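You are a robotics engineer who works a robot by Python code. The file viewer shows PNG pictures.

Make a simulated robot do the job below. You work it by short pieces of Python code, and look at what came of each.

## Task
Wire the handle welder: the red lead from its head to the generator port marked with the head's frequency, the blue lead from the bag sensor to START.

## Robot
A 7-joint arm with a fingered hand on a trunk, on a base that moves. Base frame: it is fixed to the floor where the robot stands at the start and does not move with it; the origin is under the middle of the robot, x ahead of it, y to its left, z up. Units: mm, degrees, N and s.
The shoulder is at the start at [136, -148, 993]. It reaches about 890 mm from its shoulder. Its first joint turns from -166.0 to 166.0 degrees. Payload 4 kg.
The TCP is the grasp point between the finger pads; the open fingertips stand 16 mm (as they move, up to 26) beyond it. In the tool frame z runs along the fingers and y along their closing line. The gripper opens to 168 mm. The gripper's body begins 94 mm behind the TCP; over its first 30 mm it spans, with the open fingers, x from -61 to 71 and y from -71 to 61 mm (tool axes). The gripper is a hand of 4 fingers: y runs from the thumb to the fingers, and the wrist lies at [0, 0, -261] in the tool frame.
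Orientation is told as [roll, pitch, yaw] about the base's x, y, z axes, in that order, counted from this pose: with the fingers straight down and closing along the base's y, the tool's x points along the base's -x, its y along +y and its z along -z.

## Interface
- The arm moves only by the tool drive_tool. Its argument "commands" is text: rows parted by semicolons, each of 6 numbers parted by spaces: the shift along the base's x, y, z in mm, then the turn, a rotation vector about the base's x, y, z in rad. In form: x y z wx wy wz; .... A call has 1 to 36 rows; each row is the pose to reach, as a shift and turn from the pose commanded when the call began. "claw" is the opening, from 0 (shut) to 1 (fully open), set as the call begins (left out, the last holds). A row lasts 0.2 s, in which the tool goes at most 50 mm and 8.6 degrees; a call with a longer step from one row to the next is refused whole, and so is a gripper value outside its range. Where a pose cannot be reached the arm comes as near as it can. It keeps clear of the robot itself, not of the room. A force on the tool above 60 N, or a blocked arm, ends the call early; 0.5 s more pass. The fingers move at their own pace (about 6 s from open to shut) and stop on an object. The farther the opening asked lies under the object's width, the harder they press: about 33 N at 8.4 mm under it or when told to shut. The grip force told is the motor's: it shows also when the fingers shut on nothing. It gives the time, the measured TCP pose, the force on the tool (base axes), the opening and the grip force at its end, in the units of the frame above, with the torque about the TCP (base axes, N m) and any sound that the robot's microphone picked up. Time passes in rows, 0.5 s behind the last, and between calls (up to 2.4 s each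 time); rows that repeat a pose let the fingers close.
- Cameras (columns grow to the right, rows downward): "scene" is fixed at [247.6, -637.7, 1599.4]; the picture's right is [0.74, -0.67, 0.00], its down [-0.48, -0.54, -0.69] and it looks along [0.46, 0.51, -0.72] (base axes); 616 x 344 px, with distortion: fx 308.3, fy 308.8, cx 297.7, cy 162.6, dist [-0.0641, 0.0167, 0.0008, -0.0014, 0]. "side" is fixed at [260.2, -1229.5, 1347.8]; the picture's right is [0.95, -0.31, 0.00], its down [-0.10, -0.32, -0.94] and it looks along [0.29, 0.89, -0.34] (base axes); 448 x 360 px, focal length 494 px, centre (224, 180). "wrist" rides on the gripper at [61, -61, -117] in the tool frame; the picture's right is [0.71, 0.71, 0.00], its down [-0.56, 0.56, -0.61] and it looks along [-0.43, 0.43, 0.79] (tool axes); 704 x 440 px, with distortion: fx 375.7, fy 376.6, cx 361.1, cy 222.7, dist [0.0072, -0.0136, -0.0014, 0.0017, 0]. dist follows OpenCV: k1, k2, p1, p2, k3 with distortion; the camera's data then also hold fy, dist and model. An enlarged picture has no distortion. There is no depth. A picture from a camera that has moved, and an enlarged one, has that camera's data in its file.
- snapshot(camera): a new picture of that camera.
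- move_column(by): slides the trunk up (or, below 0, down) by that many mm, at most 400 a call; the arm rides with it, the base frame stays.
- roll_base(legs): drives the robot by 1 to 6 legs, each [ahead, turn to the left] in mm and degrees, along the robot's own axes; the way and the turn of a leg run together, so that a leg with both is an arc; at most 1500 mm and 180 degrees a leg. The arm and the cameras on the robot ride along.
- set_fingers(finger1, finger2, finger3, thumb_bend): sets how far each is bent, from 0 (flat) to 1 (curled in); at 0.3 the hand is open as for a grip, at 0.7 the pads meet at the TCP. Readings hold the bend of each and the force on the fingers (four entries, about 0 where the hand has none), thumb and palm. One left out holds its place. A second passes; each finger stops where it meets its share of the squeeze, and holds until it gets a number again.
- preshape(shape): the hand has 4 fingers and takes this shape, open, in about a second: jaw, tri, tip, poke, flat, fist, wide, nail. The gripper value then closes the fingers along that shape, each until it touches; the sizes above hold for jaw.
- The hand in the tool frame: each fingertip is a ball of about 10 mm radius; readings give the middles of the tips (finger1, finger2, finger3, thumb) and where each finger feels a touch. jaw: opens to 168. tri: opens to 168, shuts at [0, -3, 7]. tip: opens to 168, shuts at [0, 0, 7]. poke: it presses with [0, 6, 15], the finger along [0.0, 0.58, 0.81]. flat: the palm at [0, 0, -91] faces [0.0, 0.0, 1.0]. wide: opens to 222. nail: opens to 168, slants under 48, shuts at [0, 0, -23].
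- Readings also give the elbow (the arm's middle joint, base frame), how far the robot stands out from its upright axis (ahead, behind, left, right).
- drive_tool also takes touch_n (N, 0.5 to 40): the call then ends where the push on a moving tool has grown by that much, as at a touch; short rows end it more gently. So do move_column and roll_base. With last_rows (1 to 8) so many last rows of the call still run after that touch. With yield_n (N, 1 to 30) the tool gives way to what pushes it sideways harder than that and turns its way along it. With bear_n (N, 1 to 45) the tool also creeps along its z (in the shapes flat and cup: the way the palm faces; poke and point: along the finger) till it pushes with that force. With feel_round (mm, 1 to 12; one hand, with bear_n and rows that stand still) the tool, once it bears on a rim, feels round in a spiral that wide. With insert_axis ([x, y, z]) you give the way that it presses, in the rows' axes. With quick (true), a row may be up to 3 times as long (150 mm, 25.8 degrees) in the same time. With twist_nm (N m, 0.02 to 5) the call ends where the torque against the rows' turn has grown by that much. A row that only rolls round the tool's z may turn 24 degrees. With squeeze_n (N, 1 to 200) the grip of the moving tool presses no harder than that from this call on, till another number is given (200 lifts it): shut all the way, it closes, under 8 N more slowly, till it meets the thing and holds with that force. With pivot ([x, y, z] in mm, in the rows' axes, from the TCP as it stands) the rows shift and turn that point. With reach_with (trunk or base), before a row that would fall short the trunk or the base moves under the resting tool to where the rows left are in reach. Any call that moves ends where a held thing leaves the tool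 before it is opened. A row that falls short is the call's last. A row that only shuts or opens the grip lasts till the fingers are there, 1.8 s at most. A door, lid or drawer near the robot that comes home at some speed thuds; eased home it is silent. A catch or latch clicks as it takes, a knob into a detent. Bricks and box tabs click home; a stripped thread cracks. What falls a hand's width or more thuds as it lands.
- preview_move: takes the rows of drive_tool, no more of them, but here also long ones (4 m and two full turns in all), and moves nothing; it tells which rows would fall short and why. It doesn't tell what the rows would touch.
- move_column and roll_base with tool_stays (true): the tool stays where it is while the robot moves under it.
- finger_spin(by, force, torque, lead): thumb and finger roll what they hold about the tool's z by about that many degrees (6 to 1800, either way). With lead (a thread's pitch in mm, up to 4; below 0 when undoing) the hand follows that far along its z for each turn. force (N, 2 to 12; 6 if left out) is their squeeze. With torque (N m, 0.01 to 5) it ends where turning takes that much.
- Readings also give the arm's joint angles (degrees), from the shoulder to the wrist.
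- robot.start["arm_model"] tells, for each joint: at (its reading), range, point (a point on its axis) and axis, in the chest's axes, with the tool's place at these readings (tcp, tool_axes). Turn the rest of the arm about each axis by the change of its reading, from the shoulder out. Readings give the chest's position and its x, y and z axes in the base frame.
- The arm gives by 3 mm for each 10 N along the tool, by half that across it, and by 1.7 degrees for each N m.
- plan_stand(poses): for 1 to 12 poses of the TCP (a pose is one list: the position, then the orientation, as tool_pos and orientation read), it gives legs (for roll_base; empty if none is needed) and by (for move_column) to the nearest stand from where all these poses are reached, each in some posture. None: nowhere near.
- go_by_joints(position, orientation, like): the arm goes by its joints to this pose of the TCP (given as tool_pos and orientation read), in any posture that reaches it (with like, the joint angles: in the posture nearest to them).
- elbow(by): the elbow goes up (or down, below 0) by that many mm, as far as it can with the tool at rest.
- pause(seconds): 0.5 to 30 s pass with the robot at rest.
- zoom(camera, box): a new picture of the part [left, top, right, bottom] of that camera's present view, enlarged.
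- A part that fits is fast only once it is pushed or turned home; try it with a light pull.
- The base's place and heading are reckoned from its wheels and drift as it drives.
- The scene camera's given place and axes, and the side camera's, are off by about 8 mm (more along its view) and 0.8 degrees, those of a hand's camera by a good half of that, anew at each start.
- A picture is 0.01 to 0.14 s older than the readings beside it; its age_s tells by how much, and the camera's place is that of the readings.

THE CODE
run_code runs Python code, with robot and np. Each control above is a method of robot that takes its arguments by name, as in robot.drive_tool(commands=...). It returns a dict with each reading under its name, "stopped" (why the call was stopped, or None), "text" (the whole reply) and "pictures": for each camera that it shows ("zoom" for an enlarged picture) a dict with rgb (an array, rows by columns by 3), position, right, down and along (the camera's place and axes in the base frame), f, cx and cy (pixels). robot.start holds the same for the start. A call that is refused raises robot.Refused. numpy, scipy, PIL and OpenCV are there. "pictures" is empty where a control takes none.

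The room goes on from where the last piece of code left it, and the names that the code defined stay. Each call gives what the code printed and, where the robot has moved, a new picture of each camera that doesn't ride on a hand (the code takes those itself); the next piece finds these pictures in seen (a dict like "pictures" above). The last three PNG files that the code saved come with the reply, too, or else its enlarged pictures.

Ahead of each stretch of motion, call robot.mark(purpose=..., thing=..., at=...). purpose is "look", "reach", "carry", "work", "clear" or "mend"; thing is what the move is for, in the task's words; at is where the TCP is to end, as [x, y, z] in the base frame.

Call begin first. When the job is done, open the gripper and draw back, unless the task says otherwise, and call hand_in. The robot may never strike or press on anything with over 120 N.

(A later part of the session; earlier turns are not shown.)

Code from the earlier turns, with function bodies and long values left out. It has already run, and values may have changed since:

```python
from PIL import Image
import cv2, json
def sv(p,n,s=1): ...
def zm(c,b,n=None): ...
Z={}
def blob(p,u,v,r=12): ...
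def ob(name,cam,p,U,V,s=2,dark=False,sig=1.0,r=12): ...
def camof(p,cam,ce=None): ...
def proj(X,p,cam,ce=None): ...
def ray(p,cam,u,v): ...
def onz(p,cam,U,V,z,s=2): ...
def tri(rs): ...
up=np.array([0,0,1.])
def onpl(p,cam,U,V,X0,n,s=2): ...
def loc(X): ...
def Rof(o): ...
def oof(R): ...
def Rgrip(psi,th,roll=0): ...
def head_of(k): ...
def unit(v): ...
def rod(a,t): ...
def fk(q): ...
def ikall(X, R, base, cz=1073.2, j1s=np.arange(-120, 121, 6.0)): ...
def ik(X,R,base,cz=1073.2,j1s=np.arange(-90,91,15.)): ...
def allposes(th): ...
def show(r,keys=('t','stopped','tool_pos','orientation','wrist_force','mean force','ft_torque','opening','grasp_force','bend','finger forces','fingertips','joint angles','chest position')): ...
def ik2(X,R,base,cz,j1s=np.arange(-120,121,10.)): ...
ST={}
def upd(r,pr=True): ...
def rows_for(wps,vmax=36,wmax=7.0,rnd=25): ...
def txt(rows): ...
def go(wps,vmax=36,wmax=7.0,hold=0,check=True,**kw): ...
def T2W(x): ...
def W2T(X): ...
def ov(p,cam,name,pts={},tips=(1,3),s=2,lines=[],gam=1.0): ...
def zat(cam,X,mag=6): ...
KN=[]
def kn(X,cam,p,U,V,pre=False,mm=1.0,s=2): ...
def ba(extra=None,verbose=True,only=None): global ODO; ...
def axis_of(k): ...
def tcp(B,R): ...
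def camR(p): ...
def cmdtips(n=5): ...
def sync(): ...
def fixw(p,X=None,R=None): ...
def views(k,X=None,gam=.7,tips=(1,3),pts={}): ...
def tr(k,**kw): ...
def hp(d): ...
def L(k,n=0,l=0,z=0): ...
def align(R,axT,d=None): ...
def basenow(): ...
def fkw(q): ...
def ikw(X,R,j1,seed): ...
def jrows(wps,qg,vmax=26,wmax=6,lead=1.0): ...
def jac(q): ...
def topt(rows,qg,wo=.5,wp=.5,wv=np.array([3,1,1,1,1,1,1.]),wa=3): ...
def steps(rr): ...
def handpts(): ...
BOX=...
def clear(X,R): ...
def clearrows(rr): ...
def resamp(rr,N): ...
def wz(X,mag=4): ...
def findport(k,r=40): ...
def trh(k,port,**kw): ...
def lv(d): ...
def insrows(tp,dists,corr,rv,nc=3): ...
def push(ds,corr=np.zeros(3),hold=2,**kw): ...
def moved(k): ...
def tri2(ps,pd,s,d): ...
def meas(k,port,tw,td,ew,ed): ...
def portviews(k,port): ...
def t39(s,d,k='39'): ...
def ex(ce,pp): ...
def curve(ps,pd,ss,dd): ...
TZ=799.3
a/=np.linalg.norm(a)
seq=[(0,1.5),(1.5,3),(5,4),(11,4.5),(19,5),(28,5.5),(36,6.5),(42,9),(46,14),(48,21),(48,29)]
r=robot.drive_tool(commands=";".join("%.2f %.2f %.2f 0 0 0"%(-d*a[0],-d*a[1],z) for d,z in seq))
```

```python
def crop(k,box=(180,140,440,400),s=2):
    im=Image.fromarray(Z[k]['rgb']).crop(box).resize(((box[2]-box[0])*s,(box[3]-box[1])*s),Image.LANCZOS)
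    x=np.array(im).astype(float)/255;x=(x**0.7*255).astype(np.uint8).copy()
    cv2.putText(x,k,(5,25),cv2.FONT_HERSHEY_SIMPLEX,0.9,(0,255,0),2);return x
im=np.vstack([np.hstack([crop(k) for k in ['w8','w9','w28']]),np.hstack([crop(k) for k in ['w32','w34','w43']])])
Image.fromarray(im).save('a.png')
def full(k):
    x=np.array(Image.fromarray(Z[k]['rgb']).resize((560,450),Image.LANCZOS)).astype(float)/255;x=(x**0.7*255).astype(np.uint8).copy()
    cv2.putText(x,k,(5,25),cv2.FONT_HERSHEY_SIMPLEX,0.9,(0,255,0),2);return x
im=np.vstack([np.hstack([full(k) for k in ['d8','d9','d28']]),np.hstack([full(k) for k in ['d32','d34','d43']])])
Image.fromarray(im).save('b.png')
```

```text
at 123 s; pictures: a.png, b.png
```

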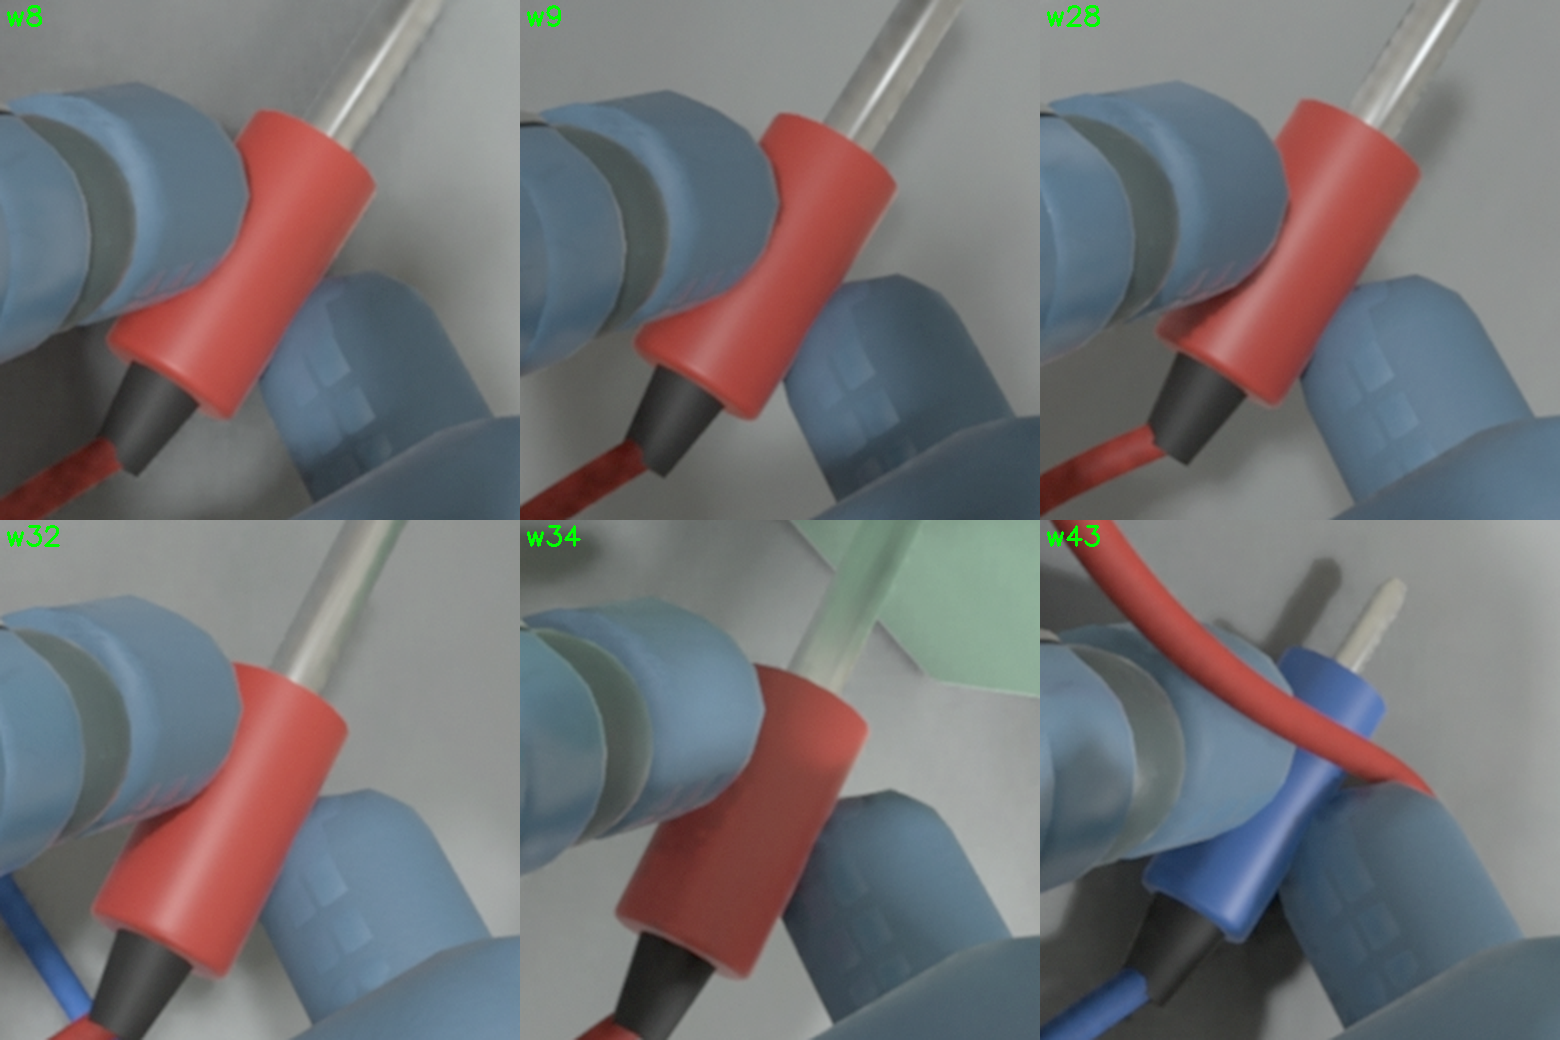

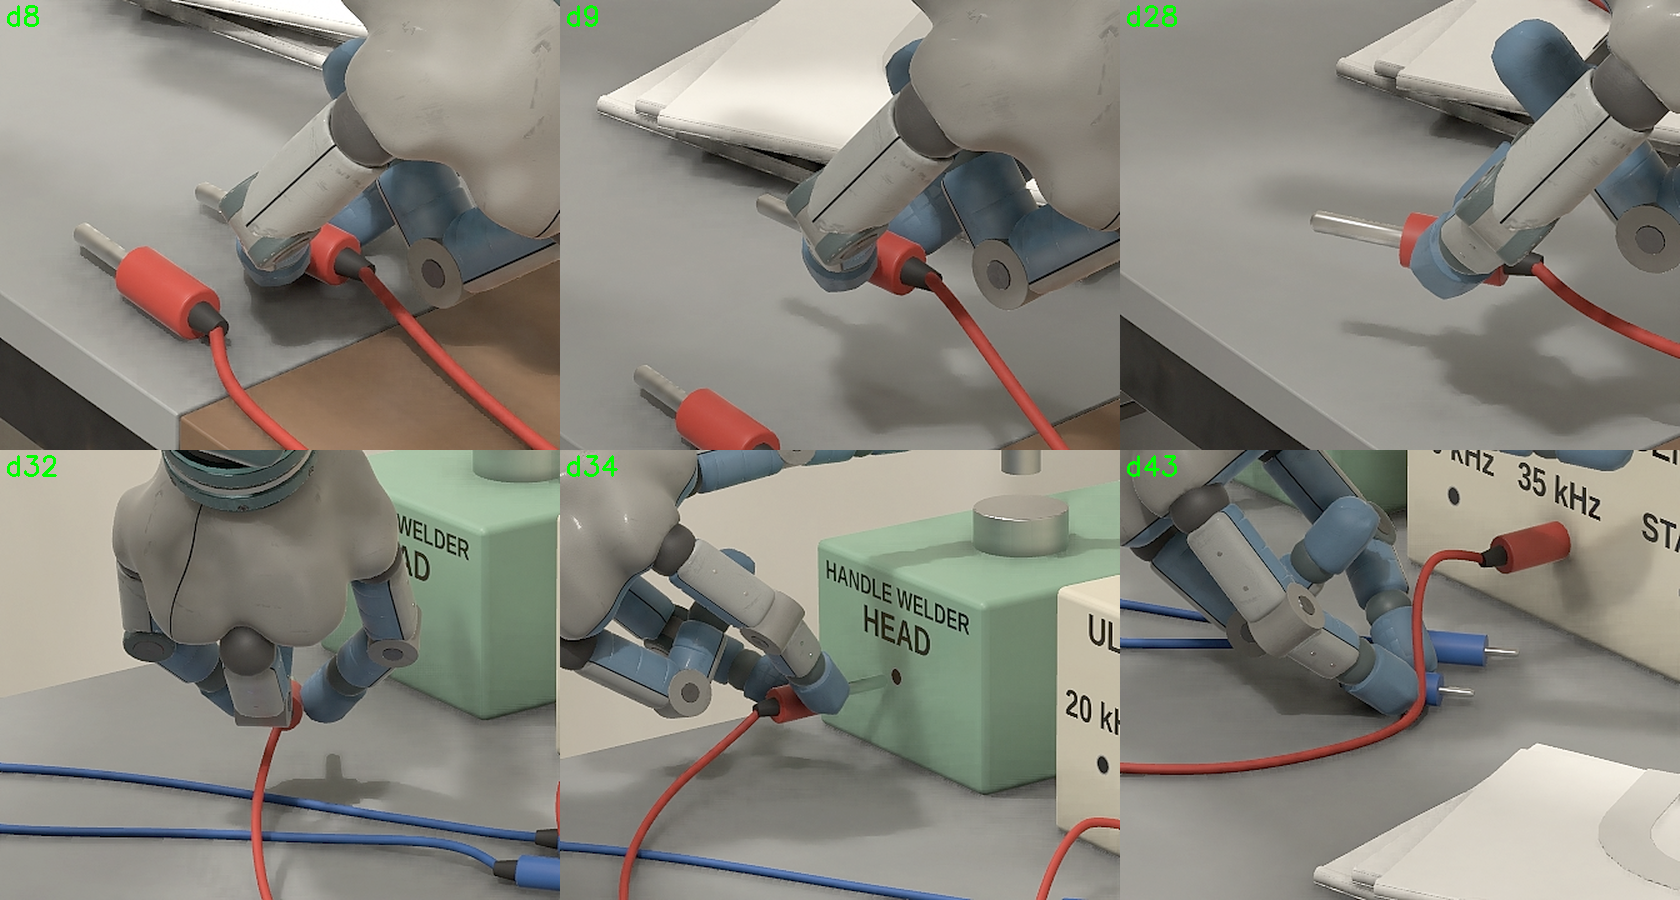

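```python
o_=lambda u,v,z=805.7,k='w44':onz(Z[k],'wrist',u,v,z)
tp=o_(791,217)
eL=[o_(672,277),o_(573,394)];eR=[o_(738,370),o_(622,508)]
hd=lambda v:np.degrees(np.arctan2(v[1],v[0]))
print(tp,hd(eL[0]-eL[1]),hd(eR[0]-eR[1]))
mid=(eL[1]+eR[1])/2;print(mid,hd(tp-mid),np.linalg.norm(tp-mid))
s_=[onz(Z['s44'],'scene',u,v,805.7) for u,v in [(789,364),(742,367),(650,370)]];print(s_,hd(s_[0]-s_[2]))
a=unit(np.array([*(tp-mid)[:2],0]));t=np.cross(up,a)
G=tp-33*a;G[2]=TZ
for u,v,z in [(700,280,816),(770,375,811),(820,450,806),(860,560,802),(890,690,801.5)]:
    c_=o_(u,v,z);print('cord',np.round([(c_-G)@a,(c_-G)@t,z-TZ],1))
for i in (1,3):
    B=T2W(np.array(ST['r']['fingertips'][i]));print(i,np.round([(B-G)@a,(B-G)@t,B[2]-TZ],1))
c_=o_(335,190);print('b1e',c_,np.round([(c_-G)@a,(c_-G)@t],1))
print(KN)
```

```text
[682.88  30.06 805.7 ] -39.799293707254684 -40.73269081806501
[653.85  54.04 805.7 ] -39.56848970414032 37.65381941231689
[array([683.37,  29.65, 805.7 ]), array([672.08,  38.3 , 805.7 ]), array([650.76,  56.2 , 805.7 ])] -39.16495853006365
cord [13.1  7.6 16.7]
cord [14.9 -8.2 11.7]
cord [ 16.4 -22.    6.7]
cord [ 12.9 -38.5   2.7]
cord [  4.4 -54.4   2.2]
1 [-16.8 -13.8  19.8]
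3 [-19.2   8.8  19. ]
b1e [677.87  85.82 805.7 ] [-6.4 39.8]
[(array([ 571.05, -328.36,  845.53]), False, 'wrist', {'position': array([ 547.9, -371.5,  980.9]), 'right': array([0.5 , 0.74, 0.45]), 'down': array([ 0.79, -0.6 ,  0.12]), 'along': array([ 0.36,  0.3 , -0.88]), 'f': 751.8, 'cx': 363.0, 'cy': 305.4, 'age_s': 0.029}, 280.0, 192.5, np.float64(3.655862910625113)), (array([ 621.09, -311.52,  845.53]), False, 'wrist', {'position': array([ 547.9, -371.5,  980.9]), 'right': array([0.5 , 0.74, 0.45]), 'down': array([ 0.79, -0.6 ,  0.12]), 'along': array([ 0.36,  0.3 , -0.88]), 'f': 751.8, 'cx': 363.0, 'cy': 305.4, 'age_s': 0.029}, 466.0, 349.5, np.float64(3.186305842737253)), (array([ 571.05, -328.36,  845.53]), False, 'side', {'position': array([  260.2, -1229.5,  1347.8]), 'right': array([ 0.95, -0.31,  0.  ]), 'down': array([-0.1 , -0.32, -0.94]), 'along': array([ 0.29,  0.89, -0.34]), 'f': 2461.7, 'cx': 139.4, 'cy': -218.2, 'age_s': 0.099}, 165.5, 163.5, np.float64(2.2847001821560653)), (array([ 621.09, -311.52,  845.53]), False, 'side', {'position': array([  260.2, -1229.5,  1347.8]), 'right': array([ 0.95, -0.31,  0.  ]), 'down': array([-0.1 , -0.32, -0.94]), 'along': array([ 0.29,  0.89, -0.34]), 'f': 2461.7, 'cx': 139.4, 'cy': -218.2, 'age_s': 0.099}, 263.0, 129.0, np.float64(2.223987202047429)), (array([ 571.05, -328.36,  845.53]), False, 'scene', {'position': array([ 247.6, -637.7, 1599.4]), 'right': array([ 0.74, -0.67,  0.  ]), 'down': array([-0.48, -0.54, -0.69]), 'along': array([ 0.46,  0.51, -0.72]), 'f': 1828.4, 'cx': 224.7, 'cy': -261.3, 'age_s': 0.049}, 266.0, 177.5, np.float64(2.08551644553884)), (array([ 254.59, -295.45, 1148.86]), True, 'side', {'position': array([  260.2, -1229.5,  1347.8]), 'right': array([ 0.95, -0.31,  0.  ]), 'down': array([-0.1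 , -0.32, -0.94]), 'along': array([ 0.29,  0.89, -0.34]), 'f': 1424.3, 'cx': 545.1, 'cy': 475.2, 'age_s': 0.047}, 81.5, 313.0, np.float64(1.491389173965128)), (array([ 348.25, -388.79, 1148.54]), True, 'side', {'position': array([  260.2, -1229.5,  1347.8]), 'right': array([ 0.95, -0.31,  0.  ]), 'down': array([-0.1 , -0.32, -0.94]), 'along': array([ 0.29,  0.89, -0.34]), 'f': 1424.3, 'cx': 545.1, 'cy': 475.2, 'age_s': 0.047}, 247.0, 336.5, np.float64(1.6399931303549942)), (array([ 441.59, -295.12, 1148.54]), True, 'side', {'position': array([  260.2, -1229.5,  1347.8]), 'right': array([ 0.95, -0.31,  0.  ]), 'down': array([-0.1 , -0.32, -0.94]), 'along': array([ 0.29,  0.89, -0.34]), 'f': 1424.3, 'cx': 545.1, 'cy': 475.2, 'age_s': 0.047}, 373.0, 296.0, np.float64(1.4646468162296997)), (array([ 347.92, -201.79, 1148.86]), True, 'side', {'position': array([  260.2, -1229.5,  1347.8]), 'right': array([ 0.95, -0.31,  0.  ]), 'down': array([-0.1 , -0.32, -0.94]), 'along': array([ 0.29,  0.89, -0.34]), 'f': 1424.3, 'cx': 545.1, 'cy': 475.2, 'age_s': 0.047}, 214.0, 277.5, np.float64(1.355883991712715)), (array([ 254.59, -295.45, 1148.86]), True, 'scene', {'position': array([ 247.6, -637.7, 1599.4]), 'right': array([ 0.74, -0.67,  0.  ]), 'down': array([-0.48, -0.54, -0.69]), 'along': array([ 0.46,  0.51, -0.72]), 'f': 861.8, 'cx': 567.1, 'cy': 80.4, 'age_s': 0.064}, 173.5, 302.0, np.float64(1.5230651010852432)), (array([ 348.25, -388.79, 1148.54]), True, 'scene', {'position': array([ 247.6, -637.7, 1599.4]), 'right': array([ 0.74, -0.67,  0.  ]), 'down': array([-0.48, -0.54, -0.69]), 'along': array([ 0.46,  0.51, -0.72]), 'f': 861.8, 'cx': 567.1, 'cy': 80.4, 'age_s': 0.064}, 398.0, 309.0, np.float64(1.642296879069104)), (array([ 441.59, -295.12, 1148.54]), True, 'scene', {'position':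 array([ 247.6, -637.7, 1599.4]), 'right': array([ 0.74, -0.67,  0.  ]), 'down': array([-0.48, -0.54, -0.69]), 'along': array([ 0.46,  0.51, -0.72]), 'f': 861.8, 'cx': 567.1, 'cy': 80.4, 'age_s': 0.064}, 435.0, 134.0, np.float64(1.4398037834998942))]
at 123 s; pictures: none, as the robot has not moved
```

```python
q=np.array(ST['r']['joint angles'])
for psi in (-33,-36,-39):
    for th in (30,34,41):
        R=Rgrip(psi,th);X=tcp(G+up*12.5,R)
        out=[]
        for j1 in (-18,-10,0):
            try:
                s=ikw(X,R,j1,q);out.append(np.round(s[0] if isinstance(s,tuple) else s,0).tolist())
            except Exception as e: out.append(str(e))
        print(psi,th,out,{k:round(v,1) for k,v in clear(X,R).items() if v<40})
```

```text
-33 30 [[-18.0, -79.0, 38.0, 111.0, 35.0, 29.0, 167.0], [-10.0, -88.0, 41.0, 104.0, 36.0, 32.0, 166.0], [0.0, -98.0, 46.0, 95.0, 38.0, 36.0, 162.0]] {'table': 2.1, 'gen': 32.6}
-33 34 [[-18.0, -83.0, 40.0, 110.0, 39.0, 29.0, 169.0], [-10.0, -91.0, 43.0, 103.0, 40.0, 32.0, 167.0], [0.0, -101.0, 48.0, 94.0, 43.0, 35.0, 162.0]] {'table': 2.1, 'gen': 36.2}
-33 41 [[-18.0, -88.0, 45.0, 108.0, 46.0, 28.0, 171.0], [-10.0, -96.0, 48.0, 101.0, 48.0, 31.0, 168.0], [0.0, -105.0, 53.0, 91.0, 51.0, 34.0, 163.0]] {'table': 2.0}
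-36 30 [[-18.0, -79.0, 39.0, 109.0, 35.0, 31.0, 169.0], [-10.0, -88.0, 42.0, 102.0, 37.0, 35.0, 167.0], [0.0, -98.0, 47.0, 92.0, 39.0, 38.0, 163.0]] {'table': 2.1, 'gen': 36.8}
-36 34 [[-18.0, -83.0, 41.0, 108.0, 40.0, 31.0, 170.0], [-10.0, -91.0, 45.0, 101.0, 41.0, 34.0, 168.0], [0.0, -101.0, 50.0, 91.0, 44.0, 38.0, 163.0]] {'table': 2.1}
-36 41 [[-18.0, -88.0, 46.0, 105.0, 47.0, 31.0, 172.0], [-10.0, -96.0, 50.0, 98.0, 49.0, 34.0, 168.0], [0.0, -105.0, 55.0, 87.0, 53.0, 37.0, 163.0]] {'table': 2.0}
-39 30 [[-18.0, -79.0, 40.0, 107.0, 36.0, 34.0, 171.0], [-10.0, -88.0, 44.0, 100.0, 38.0, 37.0, 169.0], [0.0, -98.0, 49.0, 90.0, 40.0, 41.0, 165.0]] {'table': 2.1}
-39 34 [[-18.0, -82.0, 43.0, 106.0, 41.0, 34.0, 172.0], [-10.0, -91.0, 46.0, 98.0, 42.0, 37.0, 169.0], [0.0, -101.0, 51.0, 88.0, 45.0, 41.0, 164.0]] {'table': 2.1}
-39 41 [[-18.0, -87.0, 48.0, 102.0, 48.0, 34.0, 172.0], [-10.0, -96.0, 52.0, 95.0, 51.0, 37.0, 169.0], [0.0, -105.0, 57.0, 83.0, 55.0, 40.0, 162.0]] {'table': 2.0}
at 123 s; pictures: none, as the robot has not moved
```

```python
Rg=Rgrip(-36.5,34)
Xg=tcp(G+up*14,Rg)
robot.mark(purpose="mend",thing="blue lead plug",at=[float(v) for v in Xg-2*up])
X1=tcp(G-15*a+up*20,Rg)
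r=go([(X1,Rg)],vmax=8,wmax=4.5,squeeze_n=200)
r=robot.set_fingers(finger2=0.652,thumb_bend=0.652);upd(r)
sync()
r=go([(Xg,Rg)],vmax=6,squeeze_n=6)
r=robot.drive_tool(commands=";".join("0 0 %.2f 0 0 0"%(-0.5*i) for i in range(1,13)),touch_n=3.5);upd(r)
sync();print(ST['X'])
Xm=np.array(r['tool_pos'])
for i in (1,3):
    B=Xm+ST['R']@np.array(r['fingertips'][i]);print(i,np.round([(B-G)@a,(B-G)@t,B[2]-TZ],1))
views('45',X=G+np.array([0,0,8]))
```

```text
t: 124.5 | tool_pos: [643.0, 63.3, 826.0] | orientation: [-0.1, 33.8, 143.4] | wrist_force: [0.2, 0.4, 0.8] | ft_torque: [-0.01, 0.03, -0.01] | opening: 114.1 | grasp_force: 0.0 | bend: [0.0, 0.7, 1.0, 0.69] | finger forces: [0.0, 0.0, 0.1, 0.0, 0.0, 0.1] | fingertips: [[126.8, 0.0, -15.6], [-0.8, 10.2, 5.5], [24.0, 0.2, -52.6], [-0.1, -11.3, 6.9]] | joint angles: [-16.6, -86.5, 41.2, 105.7, 41.1, 34.7, 170.8] | joints allow a turn about the tool's z of: [0.0, -340.0] | robot x, y, heading: [132.4, -90.2, -35.1] | chest position: [131.6, -92.1, 1073.5] | stops so far: 1
t: 125.4 | tool_pos: [643.2, 63.3, 826.0] | orientation: [-0.1, 33.7, 143.4] | wrist_force: [-0.6, 0.0, -0.1] | mean force: [-0.09, -0.03, -0.11] | ft_torque: [0.0, 0.05, 0.02] | opening: 115.1 | grasp_force: 0.0 | bend: [0.0, 0.65, 1.0, 0.65] | finger forces: [0.1, 0.1, 0.1, 0.0, 0.0, 0.0] | fingertips: [[126.8, 0.0, -15.6], [-0.5, 20.5, 6.9], [24.0, 0.2, -52.6], [0.1, -20.3, 7.8]] | joint angles: [-16.5, -86.5, 41.2, 105.7, 41.0, 34.7, 170.8] | robot x, y, heading: [132.4, -90.2, -35.1] | chest position: [131.7, -92.2, 1073.5] | stops so far: 1
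t: 126.7 | tool_pos: [654.0, 52.0, 818.0] | orientation: [0.0, 34.3, 143.5] | wrist_force: [0.4, 0.3, 0.0] | ft_torque: [-0.07, -0.03, 0.01] | opening: 115.1 | grasp_force: 0.1 | bend: [0.0, 0.65, 1.0, 0.65] | finger forces: [0.0, 0.0, 0.1, 0.1, 0.1, 0.0] | fingertips: [[126.8, 0.0, -15.6], [-0.5, 20.5, 6.9], [24.0, 0.2, -52.6], [0.1, -20.3, 7.8]] | joint angles: [-15.7, -85.3, 42.6, 105.5, 40.9, 32.7, 169.9] | joints allow a turn about the tool's z of: [60.0, -340.0] | robot x, y, heading: [132.4, -90.2, -35.1] | chest position: [131.7, -92.4, 1073.5] | stops so far: 1
t: 128.1 | tool_pos: [653.3, 52.7, 817.6] | orientation: [0.0, 34.3, 143.5] | wrist_force: [-0.4, 0.3, 0.2] | ft_torque: [0.04, 0.0, 0.0] | opening: 115.2 | grasp_force: 0.5 | bend: [0.0, 0.65, 1.0, 0.65] | finger forces: [0.0, 0.0, 0.0, 0.0, 0.6, 0.1] | fingertips: [[126.8, 0.0, -15.6], [0.5, 19.6, 6.2], [24.0, 0.2, -52.6], [0.1, -20.3, 7.8]] | touch: [-, -, -, [-5.4, -21.2, 17.8]] | joint angles: [-15.7, -85.5, 42.5, 105.6, 40.8, 32.6, 170.0] | joints allow a turn about the tool's z of: [60.0, -340.0] | robot x, y, heading: [132.4, -90.2, -35.1] | chest position: [131.7, -92.3, 1073.4] | stops so far: 1 | stopped in row 4: the force on the tool changed by as much as was asked; the commanded pose now lies on the row's line, as far along as the tool got
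[654.08  53.26 818.08]
1 [  0.7 -20.8  13.5]
3 [-0.8 19.1 11.9]
at 128 s; pictures: scene, side, a.png, b.png, c.png
```

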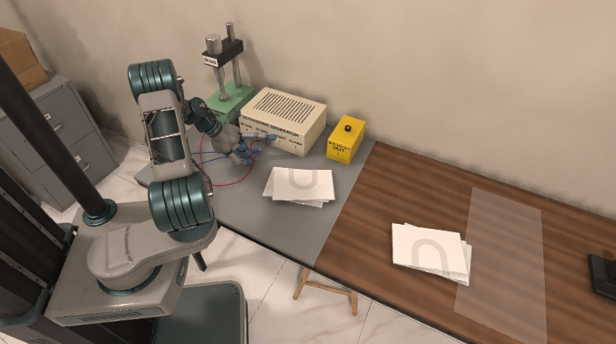

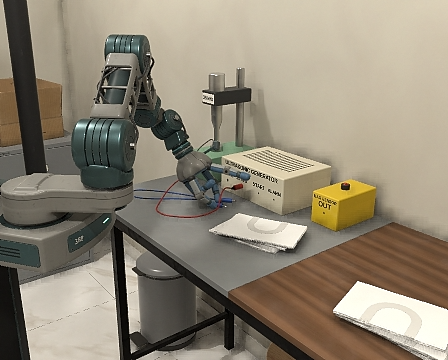

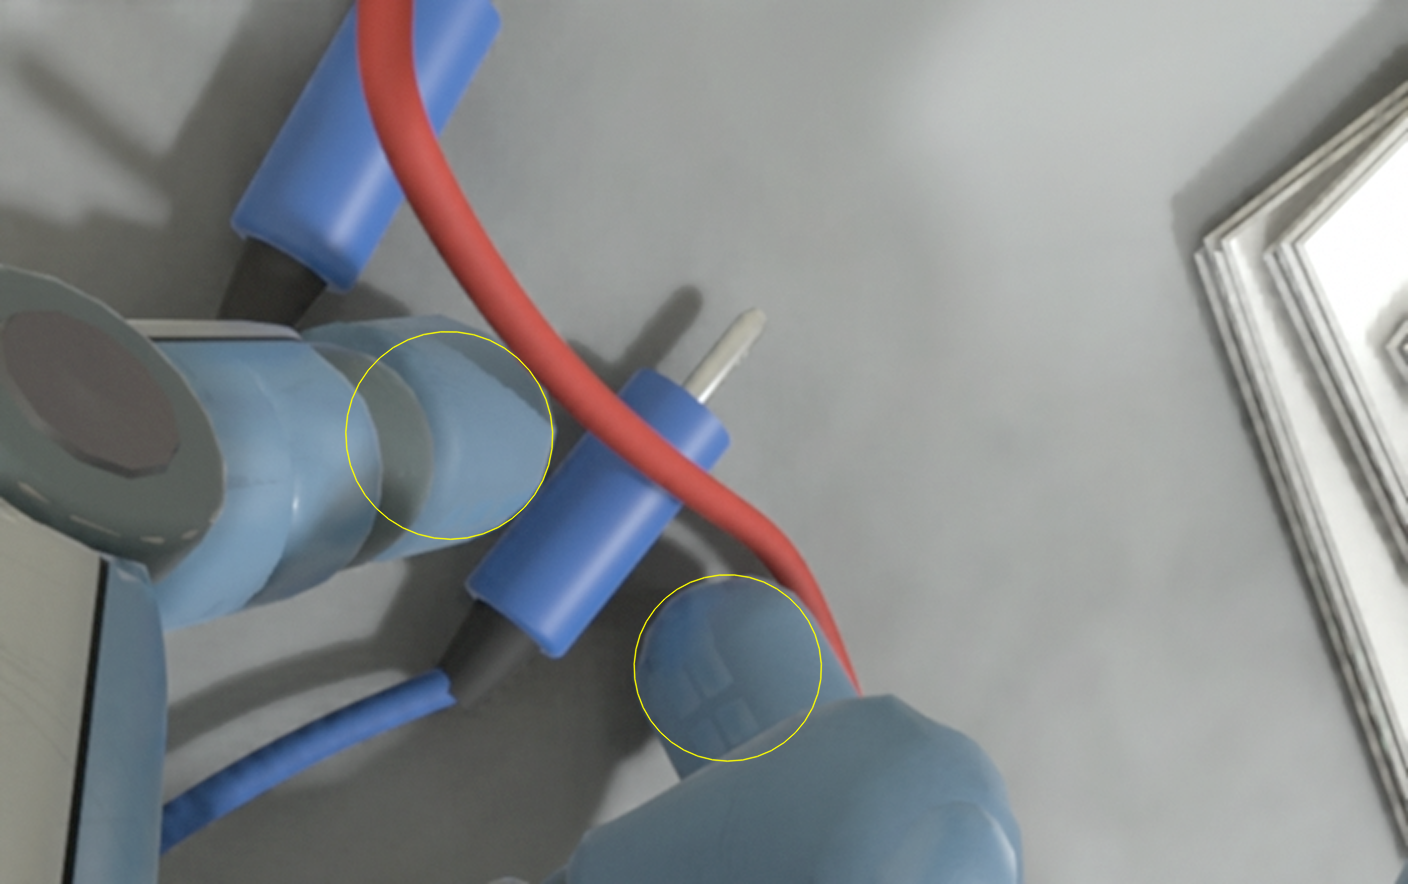

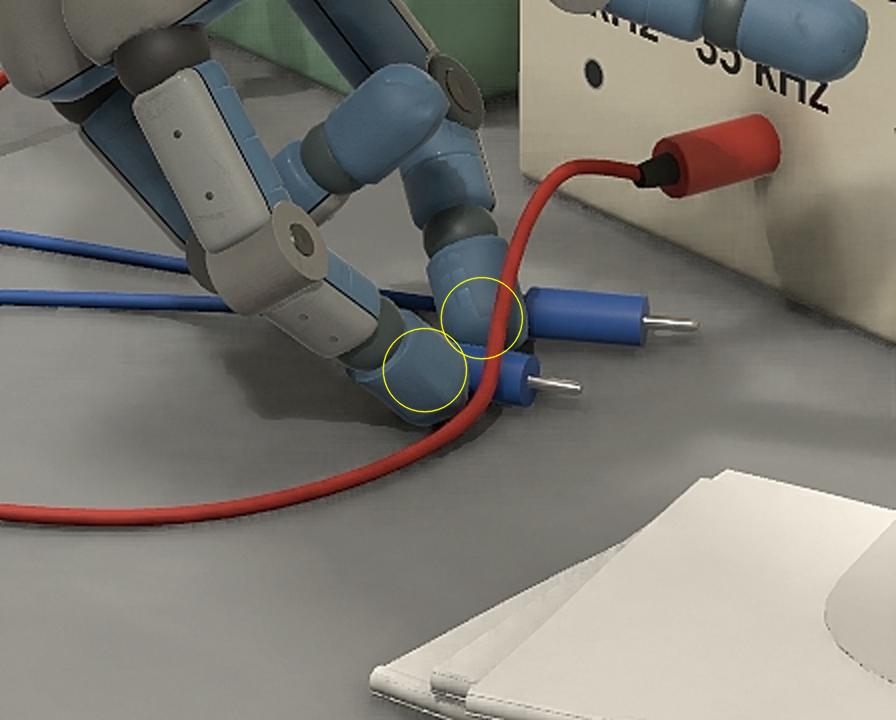

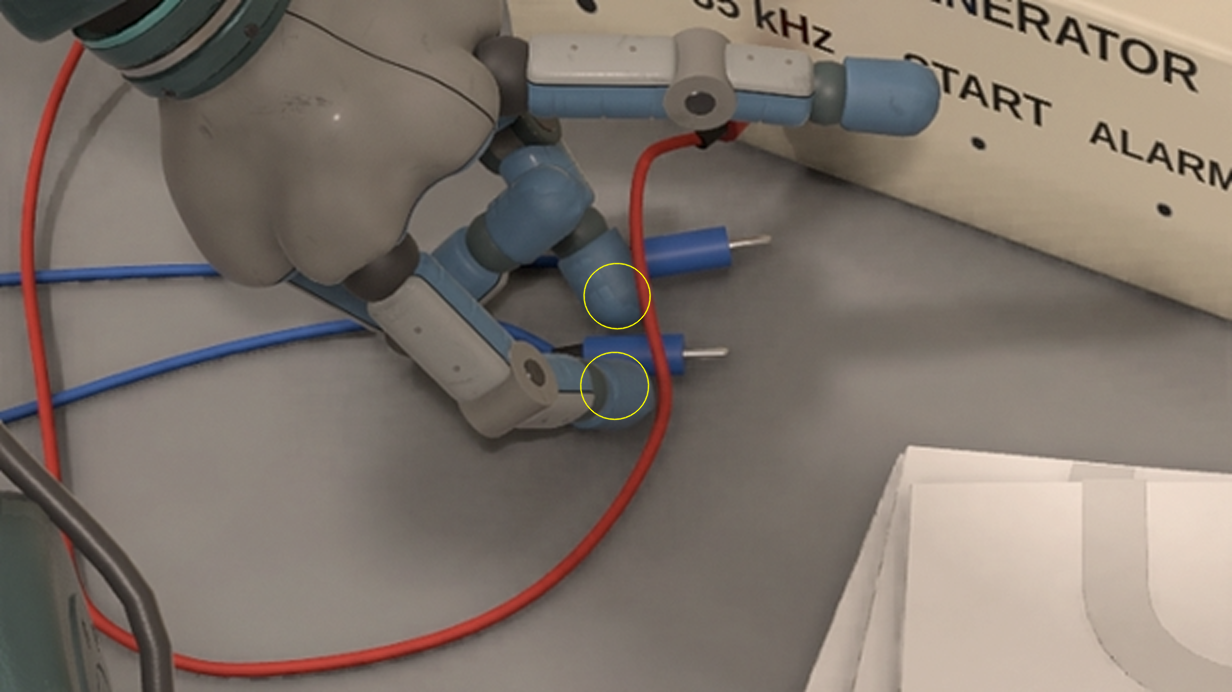

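```python
r=robot.set_fingers(finger2=0.669,thumb_bend=0.669);upd(r)
r=robot.drive_tool(commands=";".join("0 0 %.2f 0 0 0"%z for z in [-0.8,-1.5,-2.0,-2.0,-2.0]));upd(r)
sync();print(ST['X'])
views('46',X=G+np.array([0,0,8]))
```

```text
t: 129.4 | tool_pos: [653.2, 52.6, 817.6] | orientation: [0.0, 34.3, 143.5] | wrist_force: [-0.5, 0.1, 0.8] | mean force: [0.17, 0.14, 0.87] | ft_torque: [-0.03, -0.05, -0.01] | opening: 114.7 | grasp_force: 0.0 | bend: [0.0, 0.66, 1.0, 0.66] | finger forces: [0.0, 0.0, 0.1, 0.0, 0.4, 0.0] | fingertips: [[126.8, 0.0, -15.6], [0.4, 18.6, 5.4], [24.0, 0.2, -52.6], [0.0, -17.5, 7.2]] | touch: [-, -, -, [-6.3, -18.8, 17.8]] | joint angles: [-15.6, -85.5, 42.5, 105.6, 40.8, 32.6, 170.0] | robot x, y, heading: [132.4, -90.2, -35.1] | chest position: [131.7, -92.3, 1073.5] | stops so far: 1
t: 130.8 | tool_pos: [653.3, 53.8, 816.6] | orientation: [0.2, 34.5, 143.5] | wrist_force: [-1.0, -0.5, 2.0] | mean force: [0.63, 0.25, 2.94] | ft_torque: [-0.03, -0.04, -0.02] | opening: 114.8 | grasp_force: 1.7 | bend: [0.0, 0.66, 1.0, 0.66] | finger forces: [0.0, 0.5, 0.0, 0.0, 2.7, 0.1] | fingertips: [[126.8, 0.0, -15.6], [0.4, 18.6, 5.4], [24.0, 0.2, -52.6], [0.2, -16.4, 5.9]] | touch: [-, [-5.3, 18.4, 17.5], -, [-5.5, -18.3, 16.6]] | joint angles: [-16.0, -85.1, 42.9, 105.2, 41.0, 32.8, 169.8] | joints allow a turn about the tool's z of: [60.0, -340.0] | robot x, y, heading: [132.4, -90.2, -35.1] | chest position: [131.6, -92.4, 1073.5] | stops so far: 1
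[654.63  53.4  815.64]
at 131 s; pictures: scene, side, a.png, b.png, c.png
```

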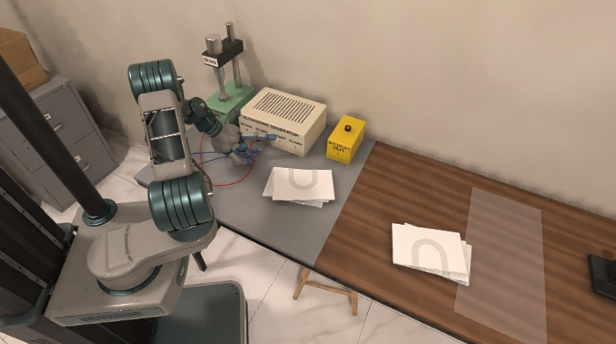

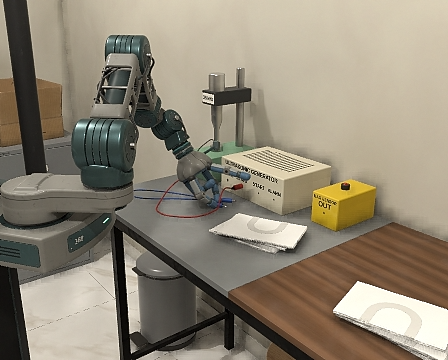

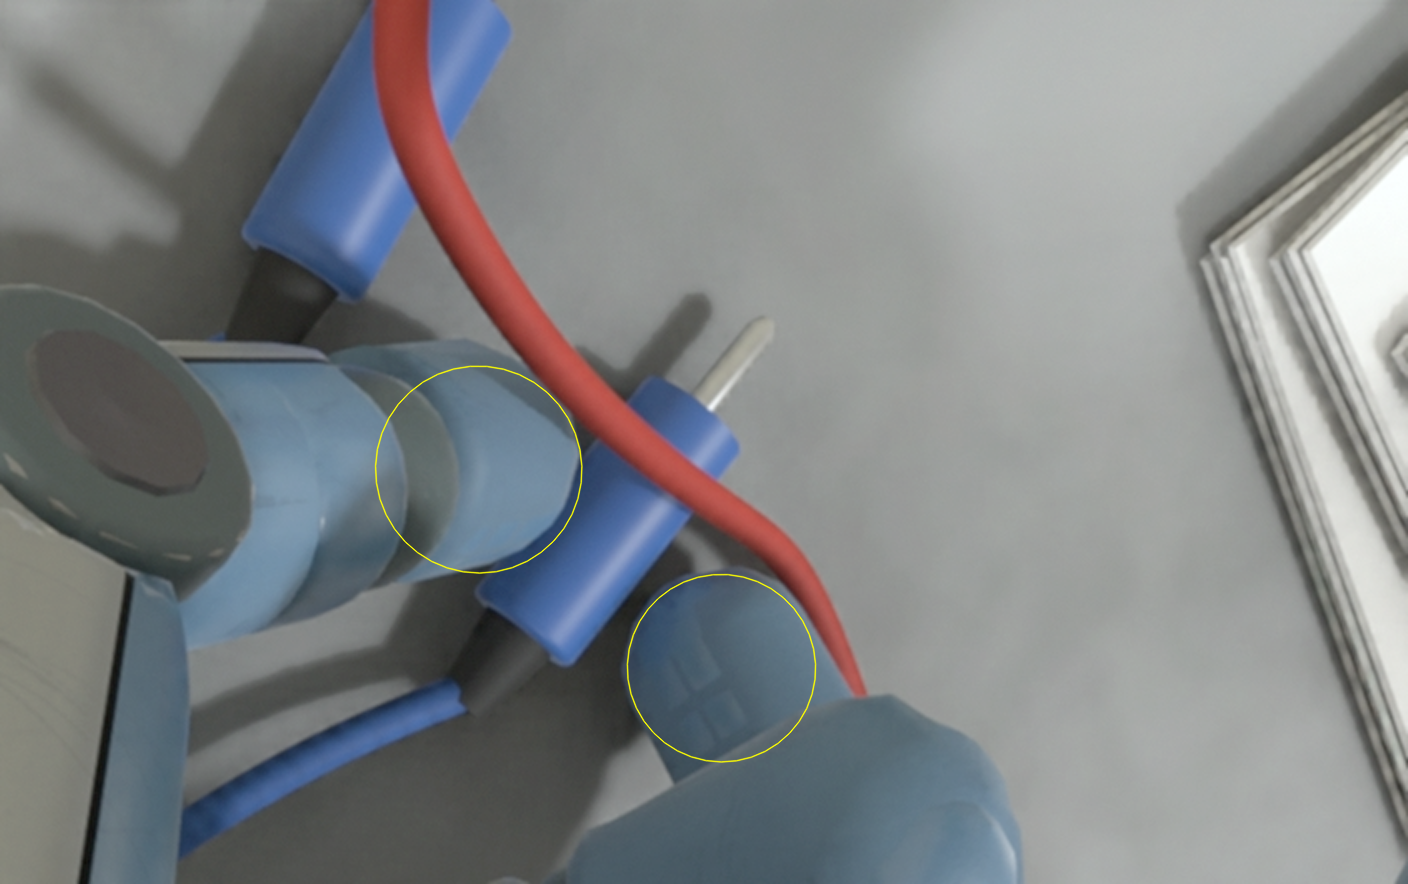

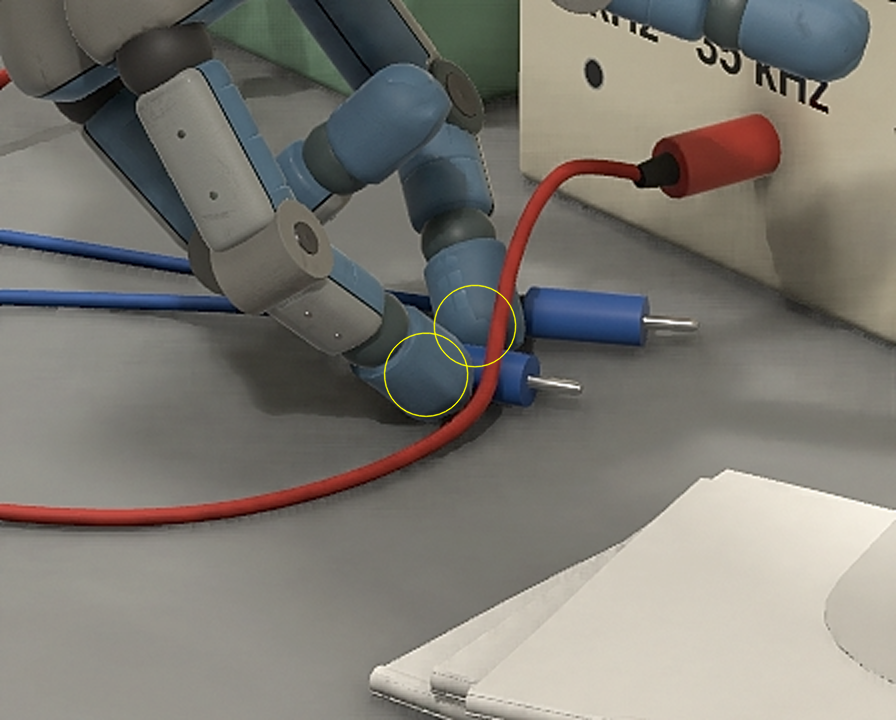

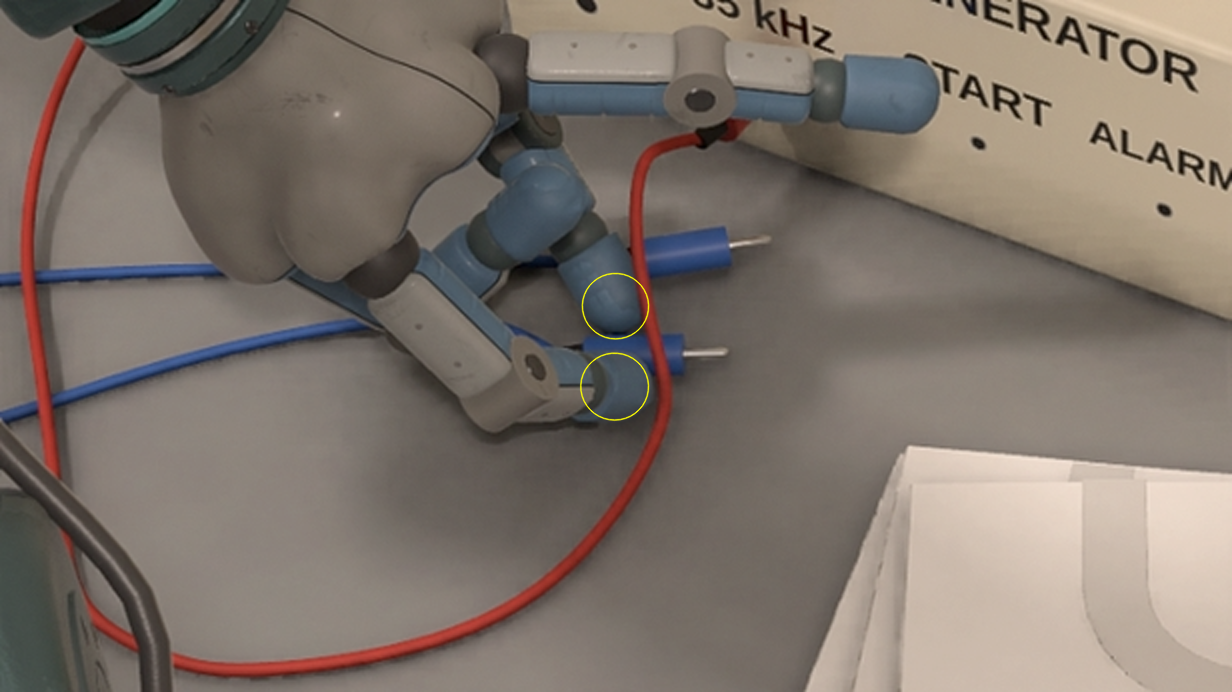

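```python
w=0.026*a
r=robot.drive_tool(commands="0 0 -0.2 %.4f %.4f 0"%(w[0],w[1]),squeeze_n=7);upd(r)
r=robot.set_fingers(finger2=0.72,thumb_bend=0.69);upd(r)
r=robot.pause(seconds=1.2);upd(r)
sync();print(ST['X'])
views('47',X=G+np.array([0,0,8]))
```

```text
t: 131.8 | tool_pos: [653.2, 54.2, 817.5] | orientation: [-1.7, 34.6, 142.6] | wrist_force: [-0.4, 0.7, 1.1] | ft_torque: [-0.02, 0.03, 0.0] | opening: 114.3 | grasp_force: 0.8 | bend: [0.0, 0.66, 1.0, 0.66] | finger forces: [0.0, 0.6, 0.0, 0.0, 0.0, 0.1] | fingertips: [[126.8, 0.0, -15.6], [0.1, 17.4, 6.7], [24.0, 0.2, -52.6], [0.0, -16.2, 6.2]] | touch: [-, [-5.8, 19.5, 17.4], -, -] | joint angles: [-15.1, -86.4, 42.2, 106.4, 40.8, 31.4, 171.3] | joints allow a turn about the tool's z of: [0.0, -340.0] | robot x, y, heading: [132.4, -90.2, -35.1] | chest position: [131.7, -92.3, 1073.4] | stops so far: 1 | stopped in row 1: the held thing left the tool; the commanded pose is now the measured one
t: 133.1 | tool_pos: [653.0, 54.3, 818.0] | orientation: [-1.7, 34.6, 142.6] | wrist_force: [0.1, 1.4, 2.1] | mean force: [-0.06, 0.15, 0.82] | ft_torque: [-0.02, 0.0, 0.03] | opening: 114.1 | grasp_force: 1.9 | bend: [0.0, 0.67, 1.0, 0.7] | finger forces: [0.1, 1.7, 0.0, 0.0, 1.5, 0.0] | fingertips: [[126.8, 0.0, -15.6], [0.5, 15.5, 6.9], [24.0, 0.2, -52.6], [-0.7, -12.6, 7.0]] | touch: [-, [-2.9, 9.6, 12.8], -, [-1.9, -3.7, 10.8]] | joint angles: [-15.1, -86.5, 42.2, 106.4, 40.8, 31.5, 171.4] | robot x, y, heading: [132.4, -90.2, -35.1] | chest position: [131.6, -92.3, 1073.5] | stops so far: 1
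t: 134.4 | tool_pos: [653.0, 54.0, 817.8] | orientation: [-1.4, 34.6, 142.6] | wrist_force: [-0.6, -0.8, 1.4] | mean force: [-0.56, 0.23, 1.92] | ft_torque: [-0.04, 0.01, -0.01] | opening: 114.1 | grasp_force: 1.6 | bend: [0.0, 0.67, 1.0, 0.69] | finger forces: [0.1, 2.3, 0.0, 0.0, 0.7, 0.1] | fingertips: [[126.8, 0.0, -15.6], [0.5, 15.5, 6.9], [24.0, 0.2, -52.6], [-0.7, -12.6, 7.0]] | touch: [-, [-3.9, 10.5, 14.9], -, [-2.2, -5.0, 9.9]] | joint angles: [-15.1, -86.4, 42.2, 106.4, 40.8, 31.5, 171.3] | robot x, y, heading: [132.4, -90.2, -35.1] | chest position: [131.6, -92.3, 1073.5] | stops so far: 1
[653.92  53.18 817.92]
at 134 s; pictures: scene, side, a.png, b.png, c.png
```

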